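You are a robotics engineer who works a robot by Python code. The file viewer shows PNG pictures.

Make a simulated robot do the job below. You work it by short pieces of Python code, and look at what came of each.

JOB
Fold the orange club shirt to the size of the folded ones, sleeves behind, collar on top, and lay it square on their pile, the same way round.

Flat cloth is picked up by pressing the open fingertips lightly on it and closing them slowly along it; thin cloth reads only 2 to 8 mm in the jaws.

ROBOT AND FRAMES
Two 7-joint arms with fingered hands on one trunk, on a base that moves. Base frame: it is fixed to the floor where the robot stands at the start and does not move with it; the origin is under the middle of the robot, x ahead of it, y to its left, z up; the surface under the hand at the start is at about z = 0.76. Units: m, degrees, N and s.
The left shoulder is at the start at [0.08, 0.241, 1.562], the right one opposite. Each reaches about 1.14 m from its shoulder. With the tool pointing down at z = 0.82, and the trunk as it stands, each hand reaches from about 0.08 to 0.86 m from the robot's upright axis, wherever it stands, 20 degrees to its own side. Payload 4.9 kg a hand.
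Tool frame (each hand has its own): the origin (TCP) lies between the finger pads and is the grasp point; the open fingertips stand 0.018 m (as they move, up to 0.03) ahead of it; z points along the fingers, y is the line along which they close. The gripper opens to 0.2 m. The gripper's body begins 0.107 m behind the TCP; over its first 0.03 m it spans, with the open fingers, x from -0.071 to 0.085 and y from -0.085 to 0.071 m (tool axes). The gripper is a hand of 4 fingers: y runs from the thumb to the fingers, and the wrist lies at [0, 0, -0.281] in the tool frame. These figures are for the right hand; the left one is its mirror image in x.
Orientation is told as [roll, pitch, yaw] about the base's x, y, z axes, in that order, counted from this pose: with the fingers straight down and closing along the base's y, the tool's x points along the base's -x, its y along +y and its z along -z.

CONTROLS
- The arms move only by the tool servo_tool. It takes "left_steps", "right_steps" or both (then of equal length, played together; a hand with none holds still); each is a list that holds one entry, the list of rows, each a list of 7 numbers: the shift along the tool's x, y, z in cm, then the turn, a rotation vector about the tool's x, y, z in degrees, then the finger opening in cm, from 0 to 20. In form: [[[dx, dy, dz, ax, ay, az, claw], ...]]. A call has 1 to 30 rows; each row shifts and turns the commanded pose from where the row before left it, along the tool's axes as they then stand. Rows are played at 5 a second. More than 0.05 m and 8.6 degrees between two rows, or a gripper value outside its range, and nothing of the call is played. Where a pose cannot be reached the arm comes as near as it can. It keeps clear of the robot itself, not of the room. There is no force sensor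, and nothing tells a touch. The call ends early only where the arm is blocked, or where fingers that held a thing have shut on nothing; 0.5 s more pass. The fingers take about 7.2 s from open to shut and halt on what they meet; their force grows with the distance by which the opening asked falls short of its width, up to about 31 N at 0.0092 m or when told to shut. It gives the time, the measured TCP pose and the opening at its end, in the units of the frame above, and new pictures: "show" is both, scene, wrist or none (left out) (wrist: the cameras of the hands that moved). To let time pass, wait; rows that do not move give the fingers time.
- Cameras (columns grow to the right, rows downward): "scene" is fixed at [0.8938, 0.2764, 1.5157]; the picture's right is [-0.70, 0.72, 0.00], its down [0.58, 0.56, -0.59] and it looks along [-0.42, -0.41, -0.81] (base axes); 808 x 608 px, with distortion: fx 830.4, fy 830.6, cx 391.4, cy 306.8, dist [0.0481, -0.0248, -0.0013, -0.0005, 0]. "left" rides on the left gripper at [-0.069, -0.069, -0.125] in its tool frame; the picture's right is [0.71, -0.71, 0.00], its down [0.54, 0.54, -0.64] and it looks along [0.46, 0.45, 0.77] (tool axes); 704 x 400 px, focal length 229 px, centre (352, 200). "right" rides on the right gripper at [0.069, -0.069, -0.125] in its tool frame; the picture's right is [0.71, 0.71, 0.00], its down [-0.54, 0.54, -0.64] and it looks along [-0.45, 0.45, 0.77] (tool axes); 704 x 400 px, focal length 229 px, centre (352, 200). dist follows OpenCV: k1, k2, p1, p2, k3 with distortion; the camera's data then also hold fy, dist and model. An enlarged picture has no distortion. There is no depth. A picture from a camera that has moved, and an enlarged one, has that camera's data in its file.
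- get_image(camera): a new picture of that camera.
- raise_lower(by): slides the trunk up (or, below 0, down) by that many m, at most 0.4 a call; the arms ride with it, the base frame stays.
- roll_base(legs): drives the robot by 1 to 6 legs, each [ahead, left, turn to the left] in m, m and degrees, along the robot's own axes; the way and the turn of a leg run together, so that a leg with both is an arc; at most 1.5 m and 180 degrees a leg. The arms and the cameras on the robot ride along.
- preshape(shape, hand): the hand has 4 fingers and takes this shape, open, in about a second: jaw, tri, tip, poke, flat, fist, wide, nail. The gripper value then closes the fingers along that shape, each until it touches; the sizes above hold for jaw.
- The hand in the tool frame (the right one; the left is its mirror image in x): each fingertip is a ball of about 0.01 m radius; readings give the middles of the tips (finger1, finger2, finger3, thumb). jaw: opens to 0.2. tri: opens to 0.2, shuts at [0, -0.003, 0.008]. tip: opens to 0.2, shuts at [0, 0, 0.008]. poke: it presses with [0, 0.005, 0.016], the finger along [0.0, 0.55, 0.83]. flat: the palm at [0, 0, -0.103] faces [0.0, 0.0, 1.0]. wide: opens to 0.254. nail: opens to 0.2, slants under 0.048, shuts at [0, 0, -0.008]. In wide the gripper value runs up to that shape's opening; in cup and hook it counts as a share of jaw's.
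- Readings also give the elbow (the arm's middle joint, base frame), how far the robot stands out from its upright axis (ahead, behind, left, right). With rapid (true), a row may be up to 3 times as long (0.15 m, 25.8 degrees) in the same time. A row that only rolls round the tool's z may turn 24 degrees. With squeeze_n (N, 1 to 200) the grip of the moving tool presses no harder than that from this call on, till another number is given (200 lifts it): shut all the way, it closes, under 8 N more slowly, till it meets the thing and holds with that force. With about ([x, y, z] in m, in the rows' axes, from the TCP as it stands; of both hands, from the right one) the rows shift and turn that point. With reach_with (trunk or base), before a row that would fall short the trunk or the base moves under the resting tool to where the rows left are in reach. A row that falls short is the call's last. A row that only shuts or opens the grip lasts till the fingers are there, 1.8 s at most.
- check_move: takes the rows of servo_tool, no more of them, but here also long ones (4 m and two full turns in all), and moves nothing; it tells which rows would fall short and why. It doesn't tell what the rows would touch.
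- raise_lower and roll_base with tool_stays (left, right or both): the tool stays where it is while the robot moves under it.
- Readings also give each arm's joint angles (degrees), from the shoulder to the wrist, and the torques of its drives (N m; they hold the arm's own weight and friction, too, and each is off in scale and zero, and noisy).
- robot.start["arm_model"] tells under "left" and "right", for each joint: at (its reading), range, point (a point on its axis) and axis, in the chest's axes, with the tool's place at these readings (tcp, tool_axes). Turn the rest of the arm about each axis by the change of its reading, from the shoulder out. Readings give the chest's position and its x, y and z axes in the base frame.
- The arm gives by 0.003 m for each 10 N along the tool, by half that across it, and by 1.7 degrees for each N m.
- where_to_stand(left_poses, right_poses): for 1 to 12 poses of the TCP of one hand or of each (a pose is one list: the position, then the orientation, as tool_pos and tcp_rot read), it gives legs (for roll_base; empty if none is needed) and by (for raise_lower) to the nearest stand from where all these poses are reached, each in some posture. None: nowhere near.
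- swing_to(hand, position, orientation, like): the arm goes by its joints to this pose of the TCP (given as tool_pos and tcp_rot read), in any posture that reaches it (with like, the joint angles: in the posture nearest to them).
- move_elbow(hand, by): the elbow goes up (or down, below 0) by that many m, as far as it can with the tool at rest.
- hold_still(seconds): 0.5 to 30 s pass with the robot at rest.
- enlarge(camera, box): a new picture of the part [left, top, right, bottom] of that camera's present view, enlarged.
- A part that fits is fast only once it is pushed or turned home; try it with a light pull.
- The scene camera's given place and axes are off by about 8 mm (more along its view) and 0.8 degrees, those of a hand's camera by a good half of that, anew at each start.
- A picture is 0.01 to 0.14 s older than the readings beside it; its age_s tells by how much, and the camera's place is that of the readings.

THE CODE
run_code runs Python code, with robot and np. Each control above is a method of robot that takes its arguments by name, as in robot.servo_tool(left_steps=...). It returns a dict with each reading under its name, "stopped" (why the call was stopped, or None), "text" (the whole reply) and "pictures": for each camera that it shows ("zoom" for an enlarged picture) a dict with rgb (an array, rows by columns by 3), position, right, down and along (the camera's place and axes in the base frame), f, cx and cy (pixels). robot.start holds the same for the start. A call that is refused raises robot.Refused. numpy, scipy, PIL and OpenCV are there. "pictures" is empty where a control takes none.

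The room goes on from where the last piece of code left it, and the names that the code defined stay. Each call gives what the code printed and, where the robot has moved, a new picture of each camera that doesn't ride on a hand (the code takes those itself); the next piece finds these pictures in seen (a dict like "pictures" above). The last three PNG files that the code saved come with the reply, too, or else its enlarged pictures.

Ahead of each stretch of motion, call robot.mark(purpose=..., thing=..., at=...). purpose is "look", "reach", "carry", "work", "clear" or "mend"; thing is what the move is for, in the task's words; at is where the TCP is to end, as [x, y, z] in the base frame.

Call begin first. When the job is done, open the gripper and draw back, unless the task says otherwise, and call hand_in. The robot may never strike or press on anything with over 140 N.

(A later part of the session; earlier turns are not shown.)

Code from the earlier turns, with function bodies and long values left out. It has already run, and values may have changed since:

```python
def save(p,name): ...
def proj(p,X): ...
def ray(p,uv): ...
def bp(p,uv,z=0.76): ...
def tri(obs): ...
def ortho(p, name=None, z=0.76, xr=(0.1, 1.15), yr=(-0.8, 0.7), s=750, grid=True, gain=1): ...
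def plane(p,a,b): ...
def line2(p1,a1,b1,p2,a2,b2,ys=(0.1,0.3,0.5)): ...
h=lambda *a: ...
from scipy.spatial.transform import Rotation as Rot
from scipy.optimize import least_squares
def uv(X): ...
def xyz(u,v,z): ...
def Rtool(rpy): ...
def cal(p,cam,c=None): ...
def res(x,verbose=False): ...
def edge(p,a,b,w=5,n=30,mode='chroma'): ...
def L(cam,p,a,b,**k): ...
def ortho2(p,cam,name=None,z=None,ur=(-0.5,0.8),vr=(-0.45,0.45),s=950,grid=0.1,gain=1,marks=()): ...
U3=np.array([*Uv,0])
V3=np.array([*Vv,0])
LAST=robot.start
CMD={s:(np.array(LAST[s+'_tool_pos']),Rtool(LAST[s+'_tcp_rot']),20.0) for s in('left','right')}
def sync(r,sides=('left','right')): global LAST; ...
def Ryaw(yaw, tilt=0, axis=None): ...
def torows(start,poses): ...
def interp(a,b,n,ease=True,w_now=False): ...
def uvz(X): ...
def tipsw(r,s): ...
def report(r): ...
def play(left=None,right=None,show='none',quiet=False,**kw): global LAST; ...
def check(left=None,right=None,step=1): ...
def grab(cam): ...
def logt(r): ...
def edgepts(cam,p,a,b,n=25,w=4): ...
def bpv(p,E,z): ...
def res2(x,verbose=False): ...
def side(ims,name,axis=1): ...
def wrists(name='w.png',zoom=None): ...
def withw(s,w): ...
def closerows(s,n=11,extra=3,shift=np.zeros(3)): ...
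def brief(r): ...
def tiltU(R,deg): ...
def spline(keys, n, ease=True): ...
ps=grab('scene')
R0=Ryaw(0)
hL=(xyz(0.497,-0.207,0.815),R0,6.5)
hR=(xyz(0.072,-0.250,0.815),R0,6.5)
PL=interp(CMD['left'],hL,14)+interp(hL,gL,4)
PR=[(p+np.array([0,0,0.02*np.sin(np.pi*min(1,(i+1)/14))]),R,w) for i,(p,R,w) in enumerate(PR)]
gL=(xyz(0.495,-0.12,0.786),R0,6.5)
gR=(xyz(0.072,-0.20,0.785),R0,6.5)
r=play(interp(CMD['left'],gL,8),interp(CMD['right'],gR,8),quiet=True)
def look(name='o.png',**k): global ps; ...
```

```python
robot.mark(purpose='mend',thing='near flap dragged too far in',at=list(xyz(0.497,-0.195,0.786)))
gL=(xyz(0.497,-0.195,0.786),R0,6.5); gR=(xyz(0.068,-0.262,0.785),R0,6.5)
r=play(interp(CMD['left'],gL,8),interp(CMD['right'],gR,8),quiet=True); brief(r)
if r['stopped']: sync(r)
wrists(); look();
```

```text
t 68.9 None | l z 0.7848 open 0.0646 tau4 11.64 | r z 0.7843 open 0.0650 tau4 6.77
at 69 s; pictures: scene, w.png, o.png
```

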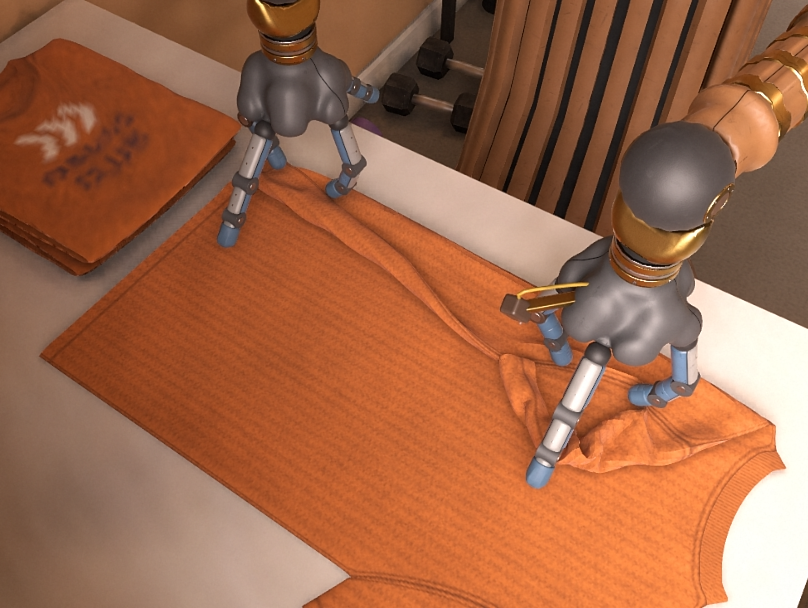

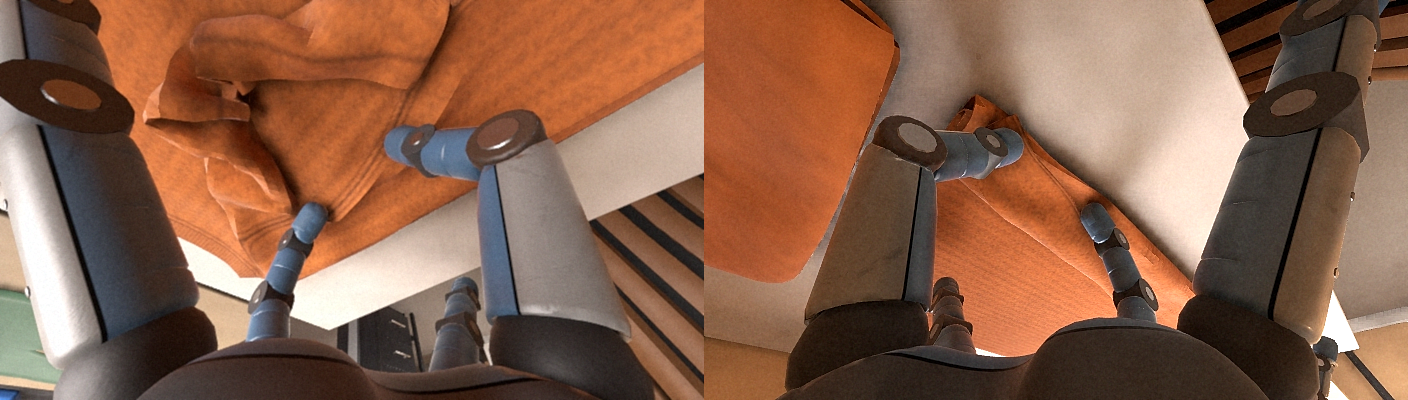

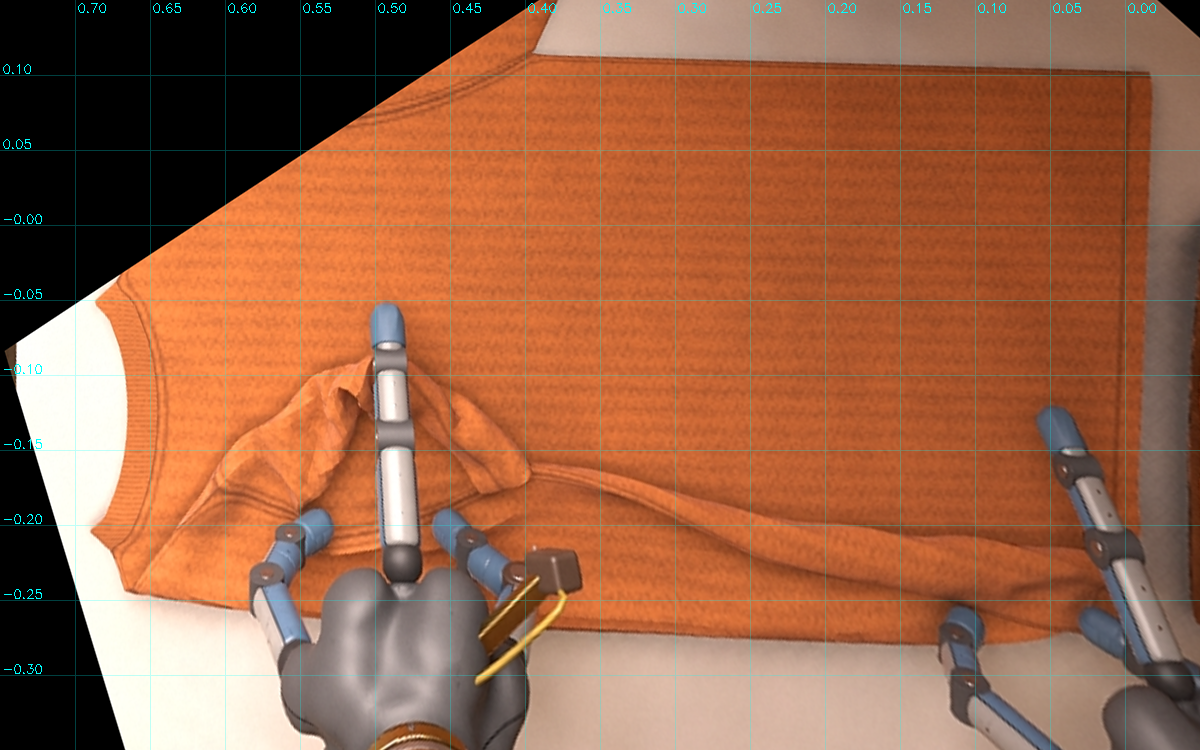

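```python
robot.mark(purpose='reach',thing='far sleeve cuff and far hem corner of the orange shirt',at=list(xyz(0.474,0.214,0.78)))
a_L=(xyz(0.500,-0.212,0.786),R0,6.5); a_R=(xyz(0.068,-0.262,0.790),R0,6.5)
b_L=(xyz(0.497,-0.212,0.825),R0,6.0); b_R=(xyz(0.068,-0.262,0.825),R0,6.0)
c_L=(xyz(0.44,-0.02,0.87),Ryaw(-20),5.0); c_R=(xyz(-0.01,-0.06,0.87),R0,5.0)
PL=interp(CMD['left'],a_L,2,ease=False)+interp(a_L,b_L,3,ease=False)+interp(b_L,c_L,9); PR=interp(CMD['right'],a_R,2,ease=False)+interp(a_R,b_R,3,ease=False)+interp(b_R,c_R,9)
r=check(PL,PR)
if 'every row' in r['text']:
    r=play(PL,PR)
    r=robot.roll_base(legs=[[0.06,0.065,0]]); print(r['stopped'],uv(np.array(r['robot x, y, heading'])),r['robot x, y, heading']); sync(r)
    r=robot.move_elbow(hand='left',by=0.15); sync(r); report(r)
wrists(); look(vr=(-0.35,0.3));
```

```text
every row is in reach
left fingertips at the last pose, as now bent (base frame): [[0.761, 0.088, 0.882], [0.623, 0.153, 0.861], [0.474, 0.135, 0.881], [0.61, 0.07, 0.861]]
right fingertips at the last pose, as now bent (base frame): [[0.518, -0.366, 0.882], [0.653, -0.298, 0.861], [0.804, -0.312, 0.882], [0.669, -0.38, 0.861]]
t 72.3 stopped None chest z 1.5625
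  left uvz [ 0.4395 -0.0195  0.869 ] err mm [-0.53    0.4551 -1.    ] rot err 0.2 open 0.049 elbow [ 0.4005 -0.4362  1.152 ]
     q [-46.3, 20.3, 54.0, 83.5, -16.3, -95.5, 62.8] tau [0.91, 20.06, -4.33, 11.43, -0.23, 0.14, 0.01]
     tips [[-0.1464, -0.0001, -0.0128], [-0.0001, 0.0346, 0.0084], [0.1431, -0.0001, -0.011], [-0.0001, -0.0354, 0.0086]]
  right uvz [-0.0109 -0.0597  0.8689] err mm [-0.9122  0.3366 -1.1   ] rot err 0.2 open 0.0502 elbow [-0.265  -0.2862  1.394 ]
     q [48.5, 70.9, -125.9, 90.7, 66.5, -56.4, -34.6] tau [2.49, 27.95, 11.34, 3.28, -0.27, 0.17, 0.23]
     tips [[0.1442, 0.0001, -0.0119], [-0.0006, 0.0349, 0.0076], [-0.1462, -0.0003, -0.0136], [-0.0002, -0.0353, 0.0076]]
None [ 0.3333 -0.6024] [0.0642, -0.1018, 10.7]
t 76.5 stopped None chest z 1.5624
  left uvz [0.5043 0.0419 0.8696] err mm [0. 0. 0.] rot err 0.0 open 0.049 elbow [ 0.293  -0.2876  1.298 ]
     q [-55.9, 55.4, 106.9, 83.8, -55.3, -72.6, 31.5] tau [-0.17, 25.48, -11.85, 5.67, -0.22, -0.06, 0.03]
     tips [[-0.1464, -0.0001, -0.0128], [-0.0001, 0.0346, 0.0084], [0.1398, -0.0009, -0.0081], [-0.0001, -0.0354, 0.0086]]
  right uvz [0.0537 0.001  0.8686] err mm [0. 0. 0.] rot err 0.0 open 0.0504 elbow [-0.2002 -0.2251  1.394 ]
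     q [48.5, 70.9, -125.9, 90.8, 66.3, -56.4, -34.3] tau [2.16, 28.26, 11.85, 3.13, -0.21, 0.07, 0.24]
     tips [[0.1437, 0.0, -0.0115], [-0.0006, 0.0349, 0.0076], [-0.1462, -0.0003, -0.0136], [-0.0002, -0.0353, 0.0076]]
at 77 s; pictures: scene, w.png, o.png
```

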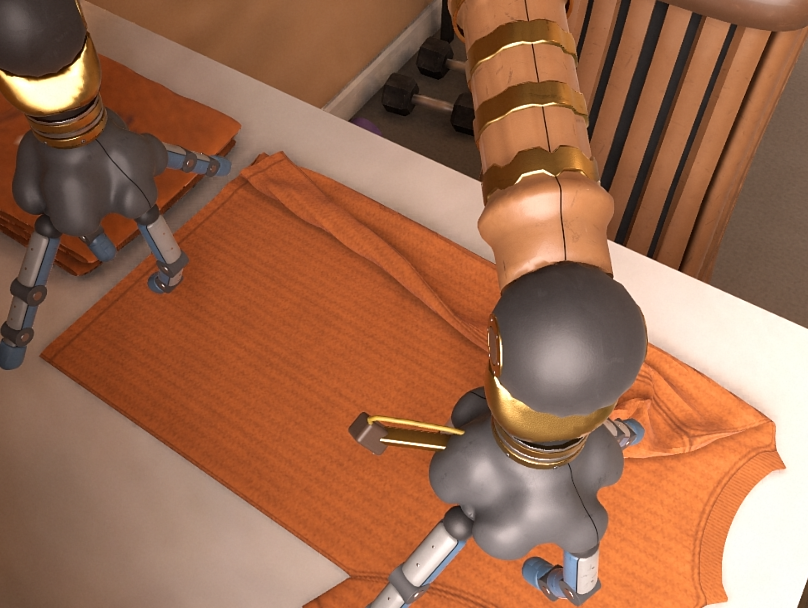

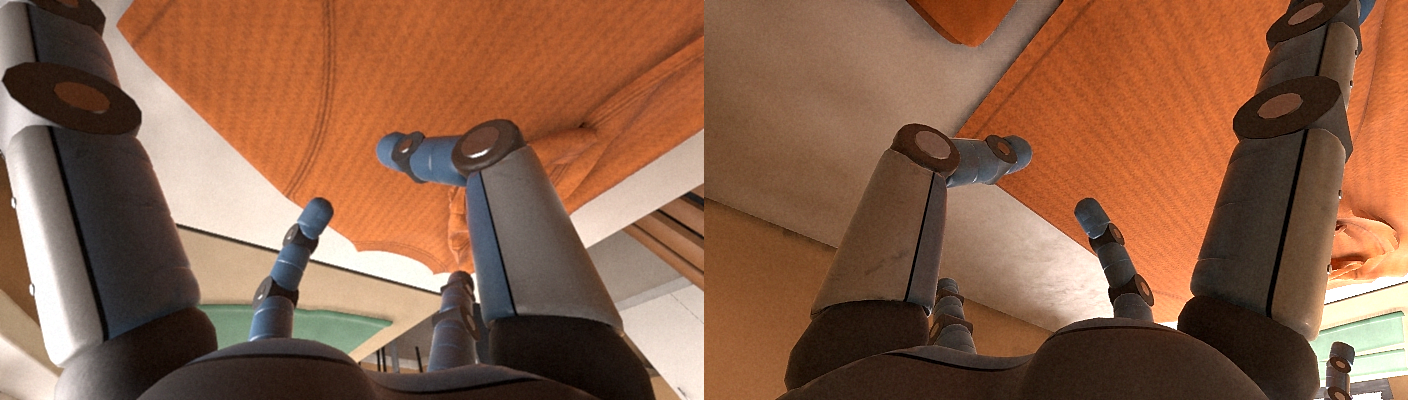

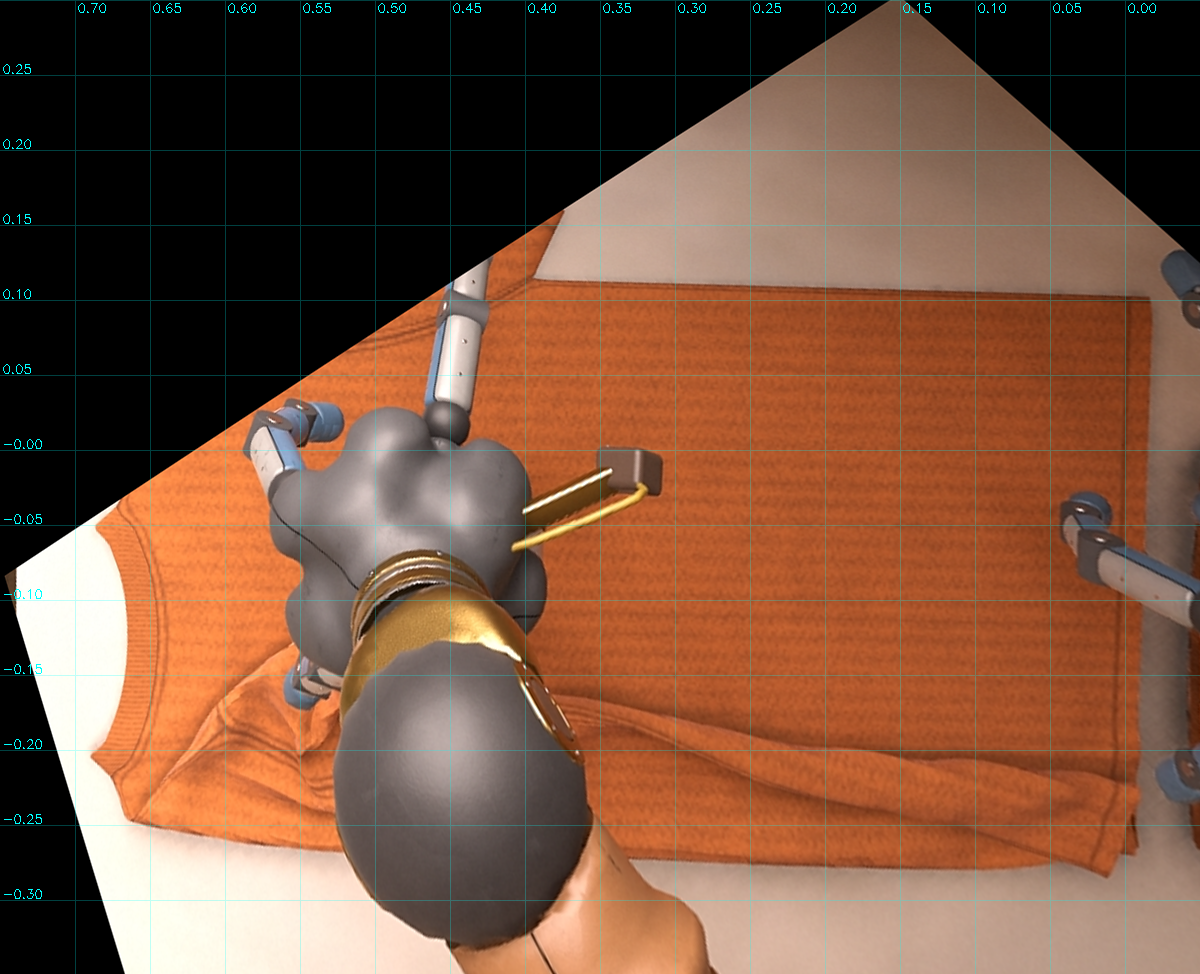

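```python
AM=robot.start['arm_model']
def fk(s,q,r=None,chest=None):
    r=r or LAST; m=AM[s]; R=np.eye(3); t=np.zeros(3); pts=[]
    for i in range(7):
        P=np.array(m['point'][i]); pts.append(R@P+t)
        Ri=Rot.from_rotvec(np.radians(q[i]-m['at'][i])*np.array(m['axis'][i])/np.linalg.norm(m['axis'][i])).as_matrix()
        t=R@(P-Ri@P)+t; R=R@Ri
    C=np.array(r['chest axes']).T; c=np.array(r['chest position'])
    if chest is not None: C,c=chest
    return c+C@(R@np.array(m['tcp'])+t), C@R@np.array(m['tool_axes']).T, c+np.array(pts)@C.T
def ik(s,p,R,q0,chest=None,w=0.002):
    rg=np.array(AM[s]['range']); q0=np.clip(q0,rg[:,0]+1,rg[:,1]-1)
    def f(q):
        a,B,_=fk(s,q,chest=chest); return np.r_[(a-p)*100,Rot.from_matrix(B.T@R).as_rotvec()*30,(q-q0)*w]
    so=least_squares(f,q0,bounds=(rg[:,0],rg[:,1])); return so.x,np.linalg.norm(f(so.x)[:6])
a,B,pts=fk('left',LAST['left_joint angles']); print(a,LAST['left_tool_pos'],pts[3],LAST['left_elbow'])
q,e=ik('left',xyz(0.49,0.08,0.89),Ryaw(-213),np.array([35,45,-80,70,50,-80,-70.])); print(q,e,uvz(fk('left',q)[2][3]))
ortho2(Wl,'left','o.png',ur=(0.3,0.75),vr=(-0.1,0.35),s=1600,grid=0.05);
```

```text
[0.6618 0.1851 0.8724] [0.6655, 0.1858, 0.8696] [ 0.3815 -0.0843  1.2986] [0.381, -0.083, 1.298]
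[ 38.6184  46.3525 -88.9804  77.6421  46.9475 -82.193  -81.0478] 0.00017558150689622062 [ 0.7385 -0.2416  1.2548]
at 77 s; pictures: o.png
```

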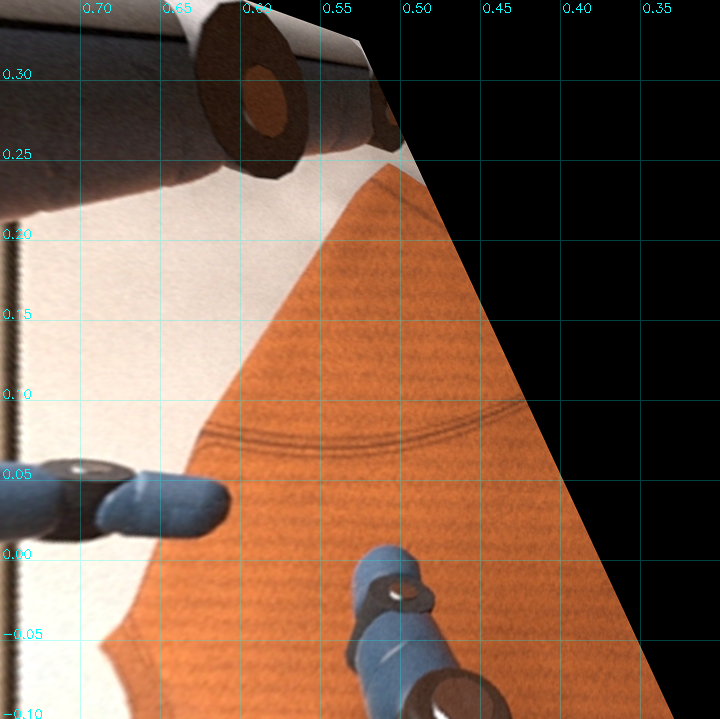

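```python
q0=np.array(LAST['left_joint angles'])
for t in np.linspace(0,1,7):
    a,B,pts=fk('left',q0+(q-q0)*t); print(round(t,2),uvz(a),B[:,2],uvz(pts[3]))
```

```text
0.0 [0.5043 0.0381 0.8724] [ 0.0036 -0.0026 -1.    ] [ 0.2916 -0.2874  1.2986]
0.17 [0.5793 0.2724 1.0932] [ 0.4441  0.1276 -0.8869] [ 0.3615 -0.2154  1.3081]
0.33 [0.5827 0.3841 1.2994] [ 0.7079  0.1724 -0.685 ] [ 0.439  -0.1708  1.3141]
0.5 [0.5155 0.4125 1.3854] [ 0.7989  0.105  -0.5923] [ 0.5183 -0.1522  1.3122]
0.67 [0.4417 0.3838 1.3089] [ 0.7231  0.0125 -0.6906] [ 0.5966 -0.1579  1.3003]
0.83 [0.4287 0.2827 1.1109] [ 0.4535 -0.0195 -0.891 ] [ 0.6713 -0.1878  1.2798]
1.0 [0.49 0.08 0.89] [-0.  0. -1.] [ 0.7385 -0.2416  1.2548]
at 77 s; pictures: none, as the robot has not moved
```

```python
robot.mark(purpose='mend',thing='left elbow posture for the far sleeve',at=list(CMD['left'][0]))
r=robot.move_elbow(hand='left',by=-0.25); sync(r); report(r)
q0=np.array(LAST['left_joint angles'])
qq,e=ik('left',xyz(0.49,0.06,0.88),Ryaw(-213),np.array([30,38,-70,78,38,-90,-80.])); print(qq,e)
for t in np.linspace(0,1,7):
    a,B,pts=fk('left',q0+(qq-q0)*t); print(round(t,2),uvz(a),B[:,2],uvz(pts[3]))
```

```text
t 79.4 stopped None chest z 1.5619
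  left uvz [0.5047 0.0421 0.8697] err mm [0. 0. 0.] rot err 0.0 open 0.049 elbow [ 0.496  -0.3765  1.144 ]
     q [-36.5, 17.0, 39.1, 83.7, -10.8, -96.8, 67.6] tau [0.1, 21.01, -2.02, 11.87, -0.1, 0.12, -0.04]
     tips [[-0.1464, -0.0001, -0.0128], [-0.0001, 0.0346, 0.0084], [0.1398, -0.0009, -0.0081], [-0.0001, -0.0354, 0.0086]]
  right uvz [0.0537 0.0011 0.8686] err mm [0. 0. 0.] rot err 0.0 open 0.0504 elbow [-0.2002 -0.2251  1.393 ]
     q [48.5, 71.0, -125.9, 90.8, 66.4, -56.4, -34.5] tau [2.39, 27.69, 11.81, 3.35, -0.12, 0.1, 0.21]
     tips [[0.1437, 0.0, -0.0115], [-0.0006, 0.0349, 0.0076], [-0.1462, -0.0003, -0.0136], [-0.0002, -0.0353, 0.0076]]
[ 39.4123  34.8722 -77.0665  80.2098  33.8871 -89.238  -88.2947] 0.0002234120258503454
0.0 [0.5055 0.0385 0.8727] [ 0.0018  0.0025 -1.    ] [ 0.4952 -0.3768  1.1438]
0.17 [0.4535 0.0977 0.9219] [ 0.1171 -0.0458 -0.9921] [ 0.5063 -0.3432  1.1551]
0.33 [0.4196 0.1373 0.9624] [ 0.1934 -0.0748 -0.9783] [ 0.529  -0.3134  1.1664]
0.5 [0.4047 0.1551 0.9824] [ 0.2233 -0.083  -0.9712] [ 0.5623 -0.2908  1.177 ]
0.67 [0.4103 0.15   0.9747] [ 0.2026 -0.0704 -0.9767] [ 0.6046 -0.2781  1.1863]
0.83 [0.4386 0.1199 0.9384] [ 0.1283 -0.0399 -0.9909] [ 0.6534 -0.2779  1.1941]
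1.0 [0.49 0.06 0.88] [-0.  0. -1.] [ 0.7059 -0.2921  1.2005]
at 79 s; pictures: scene
```

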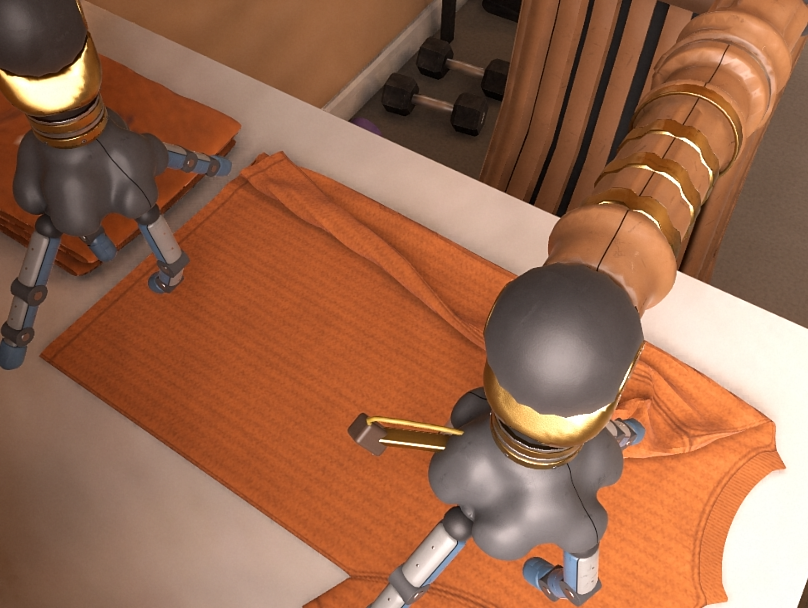

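```python
def rpy(R): return list(map(float,Rot.from_matrix(R@np.diag([-1,1,-1.])).as_euler('xyz',degrees=True)))
robot.mark(purpose='reach',thing='far sleeve cuff and far hem corner of the orange shirt',at=list(xyz(0.471,0.212,0.78)))
RLf=Ryaw(-213)
r=robot.swing_to(hand='left',position=list(map(float,xyz(0.49,0.06,0.88))),orientation=rpy(RLf),like=list(map(float,qq))); sync(r); report(r)
r=robot.raise_lower(by=-0.14,tool_stays='both'); sync(r); report(r)
hL=(xyz(0.471,0.212,0.815),RLf,5.0); hR=(xyz(0.033,0.091,0.815),R0,5.0)
PL=interp(CMD['left'],hL,8); PR=interp(CMD['right'],hR,8)
r=check(PL,PR)
if 'every row' in r['text']:
    r=play(PL,PR)
    if r['stopped']: sync(r)
wrists()
a=ortho2(Wl,'left',ur=(0.33,0.63),vr=(0.08,0.33),s=2200,grid=0.05,marks=[tuple(uv(t)) for t in tipsw(LAST,'left')[[1,3]]])
b=ortho2(Wr,'right',ur=(-0.1,0.2),vr=(-0.05,0.2),s=2200,grid=0.05,marks=[tuple(uv(t)) for t in tipsw(LAST,'right')[[1,3]]],gain=1.3)
side([a,b],'o.png')
```

```text
t 85.1 stopped None chest z 1.5627
  left uvz [0.4899 0.0603 0.8804] err mm [0. 0. 0.] rot err 0.0 open 0.049 elbow [ 0.7043 -0.2994  1.196 ]
     q [40.1, 33.7, -76.5, 81.5, 32.5, -90.1, -88.8] tau [0.45, 21.4, 8.2, 10.24, -0.2, 0.04, 0.0]
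     tips [[-0.1464, -0.0001, -0.0128], [-0.0001, 0.0346, 0.0084], [0.1398, -0.0009, -0.0081], [-0.0001, -0.0354, 0.0086]]
  right uvz [0.0538 0.0011 0.8686] err mm [0. 0. 0.] rot err 0.0 open 0.0504 elbow [-0.2012 -0.2253  1.394 ]
     q [48.5, 70.9, -126.0, 90.7, 66.4, -56.3, -34.5] tau [2.23, 27.81, 12.0, 3.03, -0.18, 0.13, 0.23]
     tips [[0.1437, 0.0, -0.0115], [-0.0006, 0.0349, 0.0076], [-0.1462, -0.0003, -0.0136], [-0.0002, -0.0353, 0.0076]]
t 87.7 stopped None chest z 1.4236
  left uvz [0.4898 0.0602 0.8811] err mm [0. 0. 0.] rot err 0.0 open 0.049 elbow [ 0.7283 -0.2756  1.083 ]
     q [40.5, 38.7, -72.0, 96.1, 38.0, -105.7, -83.7] tau [0.32, 23.27, 9.2, 9.23, -0.23, 0.09, -0.09]
     tips [[-0.1464, -0.0001, -0.0128], [-0.0001, 0.0346, 0.0084], [0.1398, -0.0009, -0.0081], [-0.0001, -0.0354, 0.0086]]
  right uvz [0.0536 0.0011 0.8692] err mm [0. 0. 0.] rot err 0.0 open 0.0504 elbow [-0.2393 -0.2284  1.342 ]
     q [52.5, 82.1, -119.4, 105.4, 73.1, -64.1, -31.2] tau [2.03, 27.56, 12.82, 2.22, -0.28, 0.22, 0.17]
     tips [[0.1437, 0.0, -0.0115], [-0.0006, 0.0349, 0.0076], [-0.1462, -0.0003, -0.0136], [-0.0002, -0.0353, 0.0076]]
every row is in reach
left fingertips at the last pose, as now bent (base frame): [[0.704, 0.24, 0.827], [0.825, 0.152, 0.806], [0.968, 0.132, 0.822], [0.852, 0.217, 0.805]]
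right fingertips at the last pose, as now bent (base frame): [[0.66, -0.294, 0.826], [0.795, -0.232, 0.807], [0.945, -0.24, 0.828], [0.808, -0.301, 0.807]]
t 90.4 stopped None chest z 1.4215
  left uvz [0.4703 0.2124 0.8134] err mm [-0.6613  0.4196 -1.6   ] rot err 0.1 open 0.049 elbow [ 0.6446 -0.1662  1.157 ]
     q [17.7, 51.3, -62.5, 54.5, 43.8, -85.7, -94.1] tau [1.01, 34.49, 8.64, 8.64, -0.3, -0.05, 0.04]
     tips [[-0.1464, -0.0001, -0.0128], [-0.0001, 0.0346, 0.0084], [0.1398, -0.0009, -0.0081], [-0.0001, -0.0354, 0.0086]]
  right uvz [0.0348 0.0918 0.8143] err mm [ 1.7695  0.7508 -0.7   ] rot err 0.3 open 0.0504 elbow [-0.1934 -0.1963  1.3   ]
     q [45.4, 76.7, -117.5, 84.6, 77.8, -61.8, -44.6] tau [2.07, 31.29, 13.02, 1.01, -0.27, 0.08, 0.24]
     tips [[0.1437, 0.0, -0.0115], [-0.0006, 0.0349, 0.0076], [-0.1462, -0.0003, -0.0136], [-0.0002, -0.0353, 0.0076]]
at 90 s; pictures: scene, w.png, o.png
```

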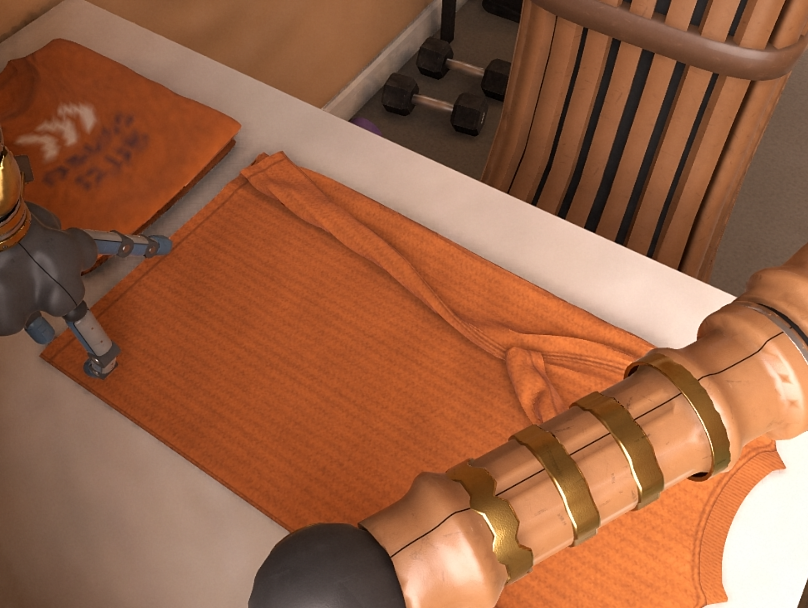

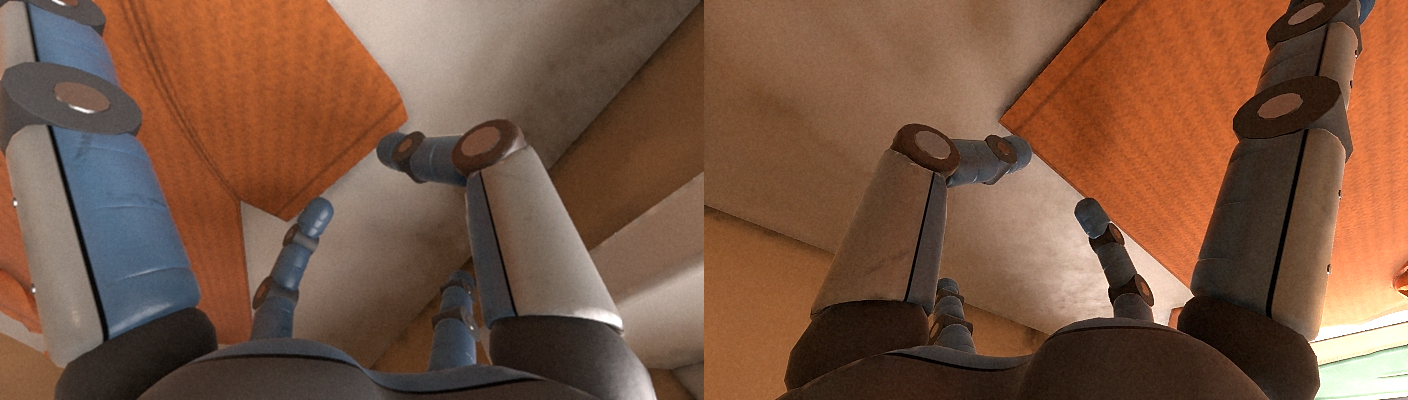

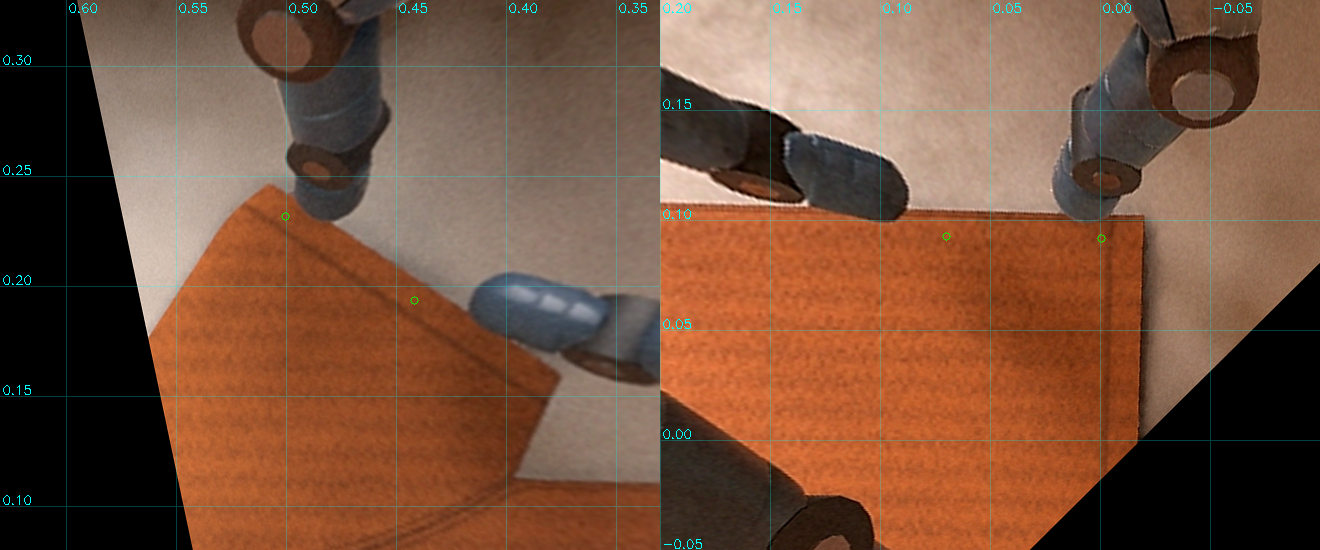

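```python
gL=(xyz(0.474,0.209,0.779),RLf,5.0); gR=(xyz(0.027,0.090,0.7785),R0,5.0)
r=play(interp(CMD['left'],gL,5),interp(CMD['right'],gR,5),quiet=True); brief(r)
def pinchrows(s,shift,n=9,hold=2):
    g=(CMD[s][0]+shift,CMD[s][1],0.0); return interp(CMD[s],g,n,ease=False,w_now=True)+[g]*hold
if not r['stopped']:
    r=play(pinchrows('left',0.02*(-0.84*U3-0.54*V3)),pinchrows('right',0.022*U3))
if r['stopped']: sync(r)
wrists(zoom=[180,90,524,290])
```

```text
t 91.9 None | l z 0.7801 open 0.0499 tau4 6.36 | r z 0.7806 open 0.0506 tau4 0.75
t 94.6 stopped None chest z 1.4231
  left uvz [0.4575 0.1987 0.7801] err mm [0.2638 0.4904 1.1   ] rot err 0.2 open 0.0005 elbow [ 0.6317 -0.1737  1.145 ]
     q [16.2, 49.2, -62.7, 52.5, 42.4, -82.6, -93.7] tau [0.28, 29.13, 6.3, 7.12, 0.07, 0.01, 0.04]
     tips [[-0.1368, 0.0, -0.0056], [-0.0002, 0.0098, 0.0088], [0.1348, 0.0005, -0.0029], [-0.0012, -0.009, 0.0077]]
  right uvz [0.0507 0.0915 0.7816] err mm [1.6924 1.5029 3.1   ] rot err 0.4 open 0.0 elbow [-0.1741 -0.1906  1.278 ]
     q [43.0, 73.6, -118.4, 80.9, 76.3, -59.9, -44.3] tau [3.33, 27.16, 7.39, 0.29, -1.01, -0.98, 0.23]
     tips [[0.1378, 0.0004, -0.0057], [0.0033, 0.0081, 0.0091], [-0.1379, -0.0005, -0.007], [0.0005, -0.0092, 0.0084]]
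at 95 s; pictures: scene, w.png
```

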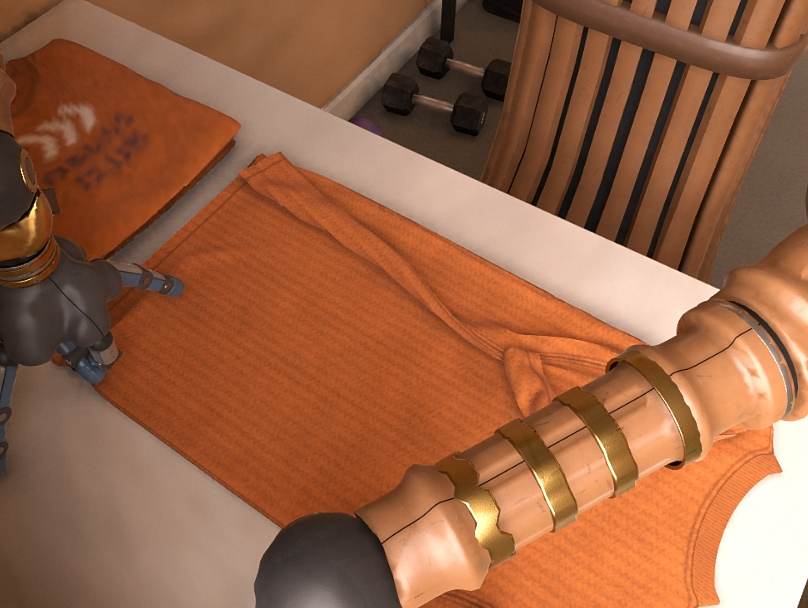

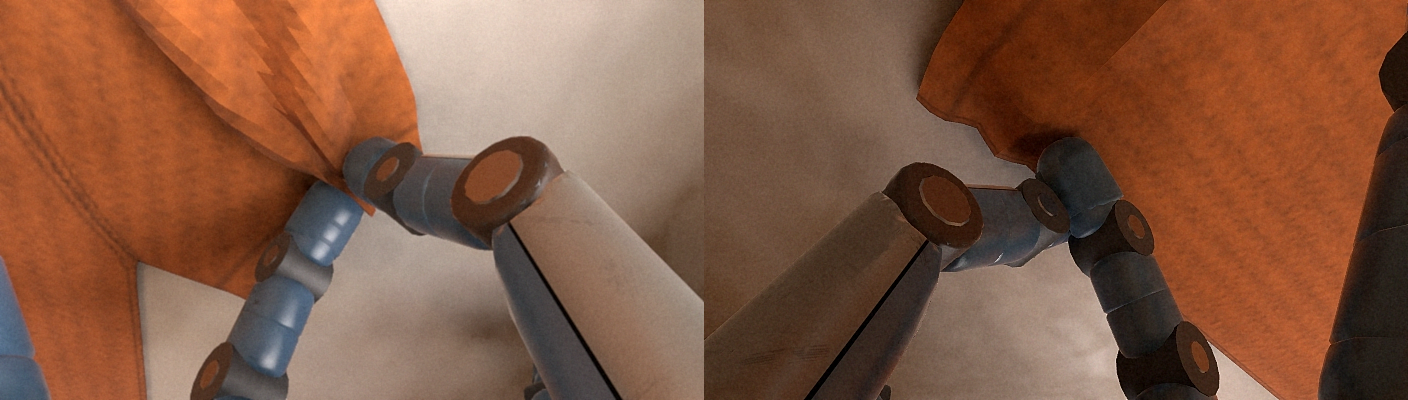

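```python
robot.mark(purpose='mend',thing='missed pinch at the far hem corner',at=list(xyz(0.04,0.08,0.778)))
a_R=(xyz(0.049,0.090,0.80),R0,0.0); hR=(xyz(0.04,0.08,0.805),R0,6.0)
r=play(None,interp(CMD['right'],a_R,2)+interp(a_R,hR,11,w_now=True))
if r['stopped']: sync(r)
wrists()
b=ortho2(Wr,'right','o.png',ur=(-0.1,0.2),vr=(-0.05,0.2),s=2800,grid=0.05,marks=[tuple(uv(t)) for t in tipsw(LAST,'right')[[1,3]]],gain=1.4)
```

```text
t 99.2 stopped None chest z 1.4233
  left uvz [0.4572 0.1988 0.7801] err mm [0.0487 0.5516 1.1   ] rot err 0.2 open 0.0007 elbow [ 0.6329 -0.1745  1.145 ]
     q [16.3, 49.1, -62.8, 52.6, 42.4, -82.7, -93.6] tau [-0.36, 29.54, 6.94, 7.12, 0.12, 0.1, -0.04]
     tips [[-0.1152, 0.0002, 0.0061], [-0.0002, 0.0098, 0.0088], [0.1238, 0.0006, 0.0042], [-0.0012, -0.009, 0.0077]]
  right uvz [0.0415 0.0807 0.8051] err mm [1.5361 0.7153 0.1   ] rot err 0.3 open 0.0607 elbow [-0.1921 -0.1981  1.296 ]
     q [45.3, 76.1, -118.5, 85.5, 76.5, -61.0, -42.9] tau [2.62, 30.85, 12.65, 1.7, -0.21, 0.08, 0.23]
     tips [[0.1463, 0.0, -0.0124], [0.0006, 0.0402, 0.0079], [-0.1461, -0.0004, -0.0128], [-0.0003, -0.0397, 0.0077]]
at 99 s; pictures: scene, w.png, o.png
```

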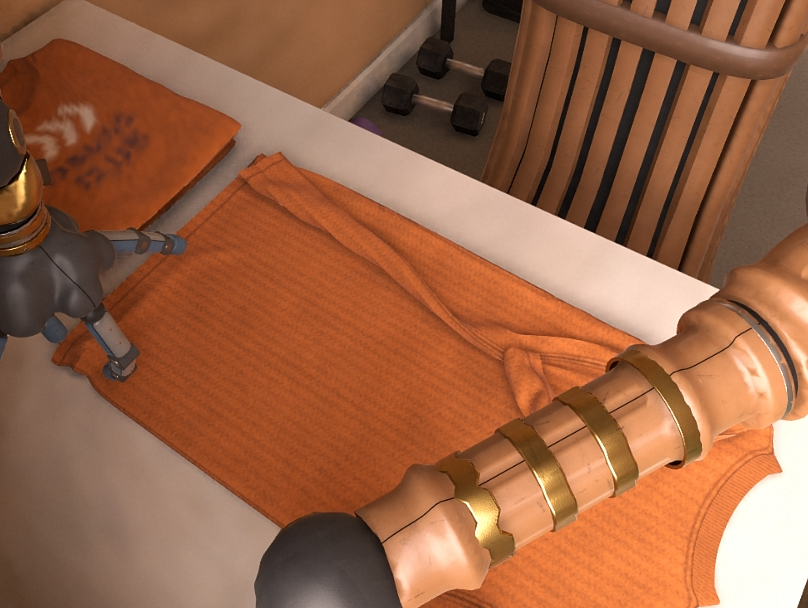

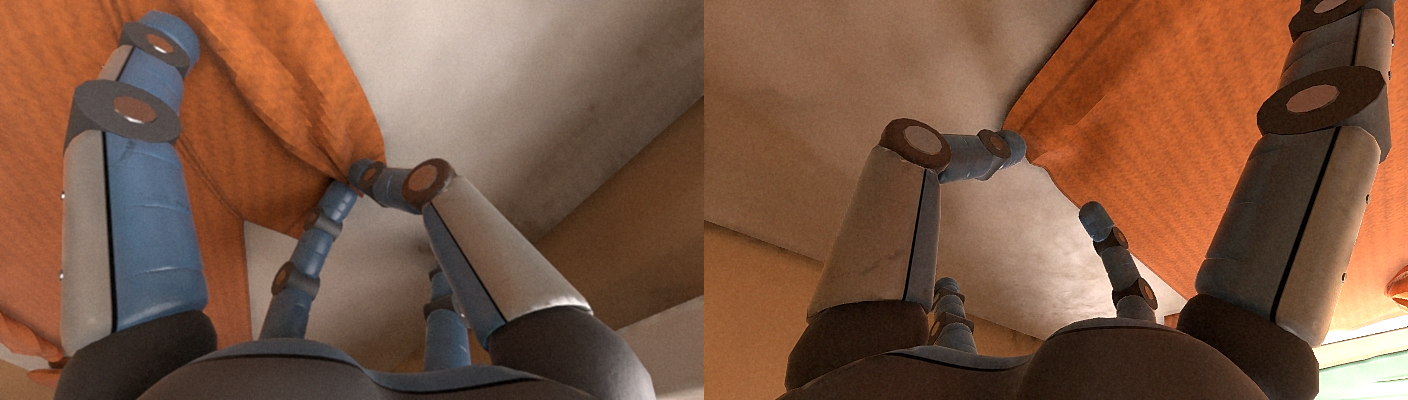

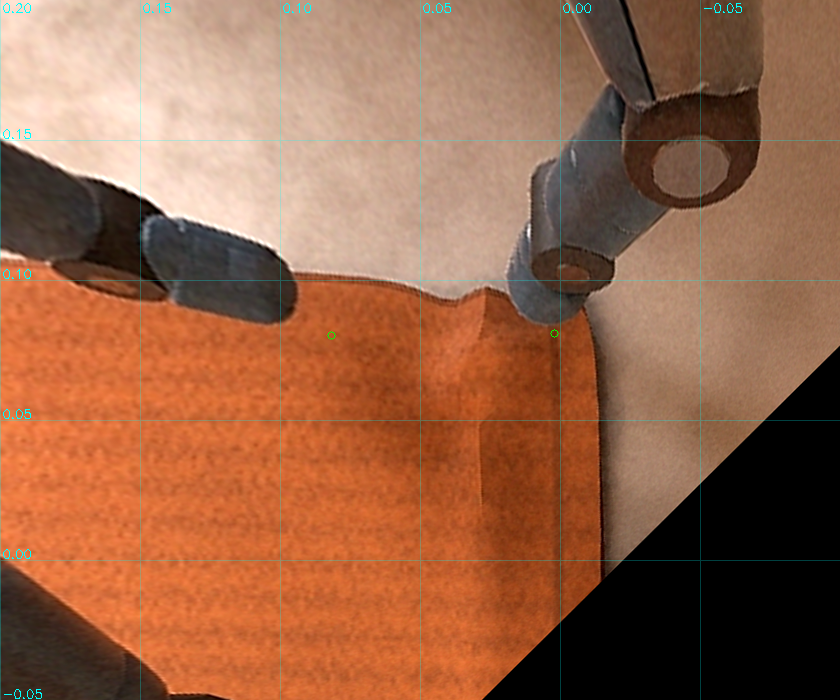

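```python
robot.mark(purpose='reach',thing='far hem corner of the orange shirt',at=list(xyz(0.041,0.078,0.779)))
gR=(xyz(0.042,0.077,0.7788),R0,6.0)
r=play(None,interp(CMD['right'],gR,4),quiet=True); brief(r)
if not r['stopped']:
    r=play(None,pinchrows('right',0.008*U3,n=11,hold=2))
if r['stopped']: sync(r,['right'])
wrists(zoom=[180,90,524,290])
```

```text
t 100.4 None | l z 0.7801 open 0.0007 tau4 6.91 | r z 0.7807 open 0.0612 tau4 1.95
t 105.5 stopped None chest z 1.4233
  left uvz [0.4571 0.1986 0.7801] err mm [-0.1292  0.4162  1.1   ] rot err 0.2 open 0.0007 elbow [ 0.6319 -0.1747  1.145 ]
     q [16.2, 49.2, -62.8, 52.5, 42.4, -82.6, -93.6] tau [-0.64, 29.92, 6.93, 7.07, 0.0, 0.12, -0.04]
     tips [[-0.1152, 0.0002, 0.0061], [-0.0002, 0.0098, 0.0088], [0.1238, 0.0006, 0.0042], [-0.0012, -0.009, 0.0077]]
  right uvz [0.0499 0.0783 0.7813] err mm [-0.0755  1.3313  2.5   ] rot err 0.2 open 0.0017 elbow [-0.1812 -0.1961  1.279 ]
     q [44.1, 73.8, -119.1, 83.5, 74.5, -60.2, -42.3] tau [1.31, 27.95, 11.38, 1.74, -0.03, 0.42, 0.2]
     tips [[0.1163, 0.0002, 0.0061], [0.0004, 0.0128, 0.0092], [-0.1156, -0.0003, 0.0058], [0.0003, -0.009, 0.008]]
at 106 s; pictures: scene, w.png
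```

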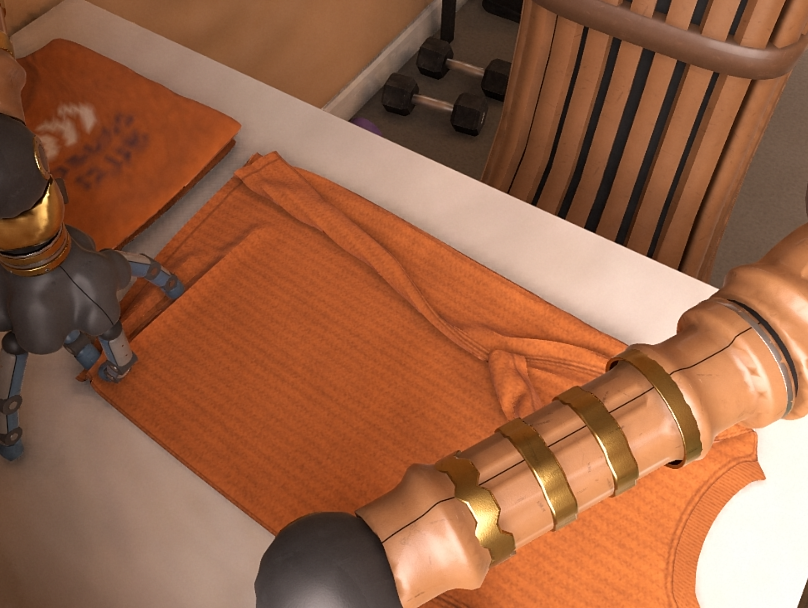

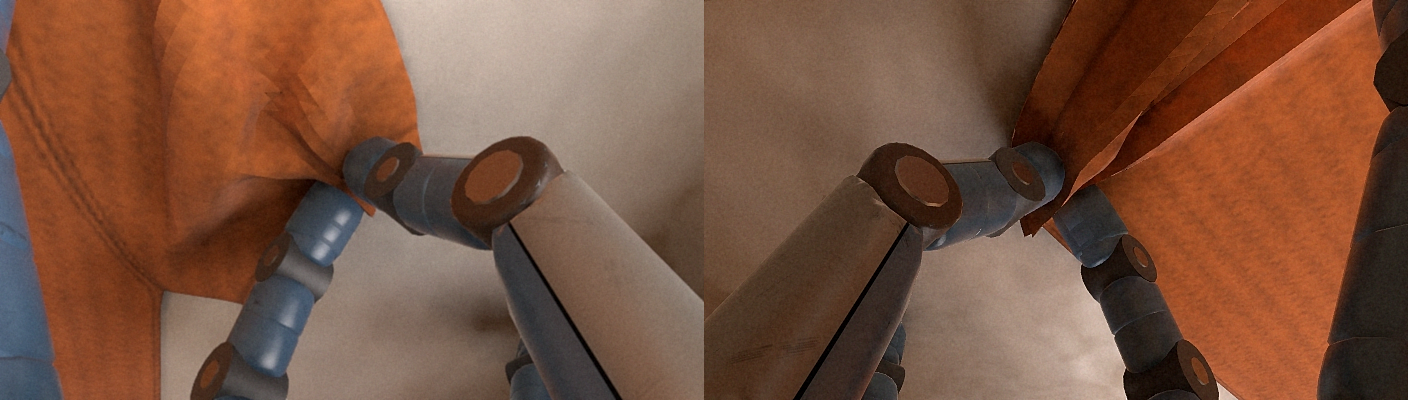

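```python
look(vr=(-0.35,0.3),ur=(-0.08,0.72));
wrists()
a=ortho2(Wl,'left',ur=(0.25,0.7),vr=(-0.1,0.3),s=1500,grid=0.05)
b=ortho2(Wr,'right',ur=(-0.1,0.35),vr=(-0.1,0.3),s=1500,grid=0.05,gain=1.3)
side([a,b],'o2.png')
```

```text
at 106 s; pictures: o.png, w.png, o2.png
```

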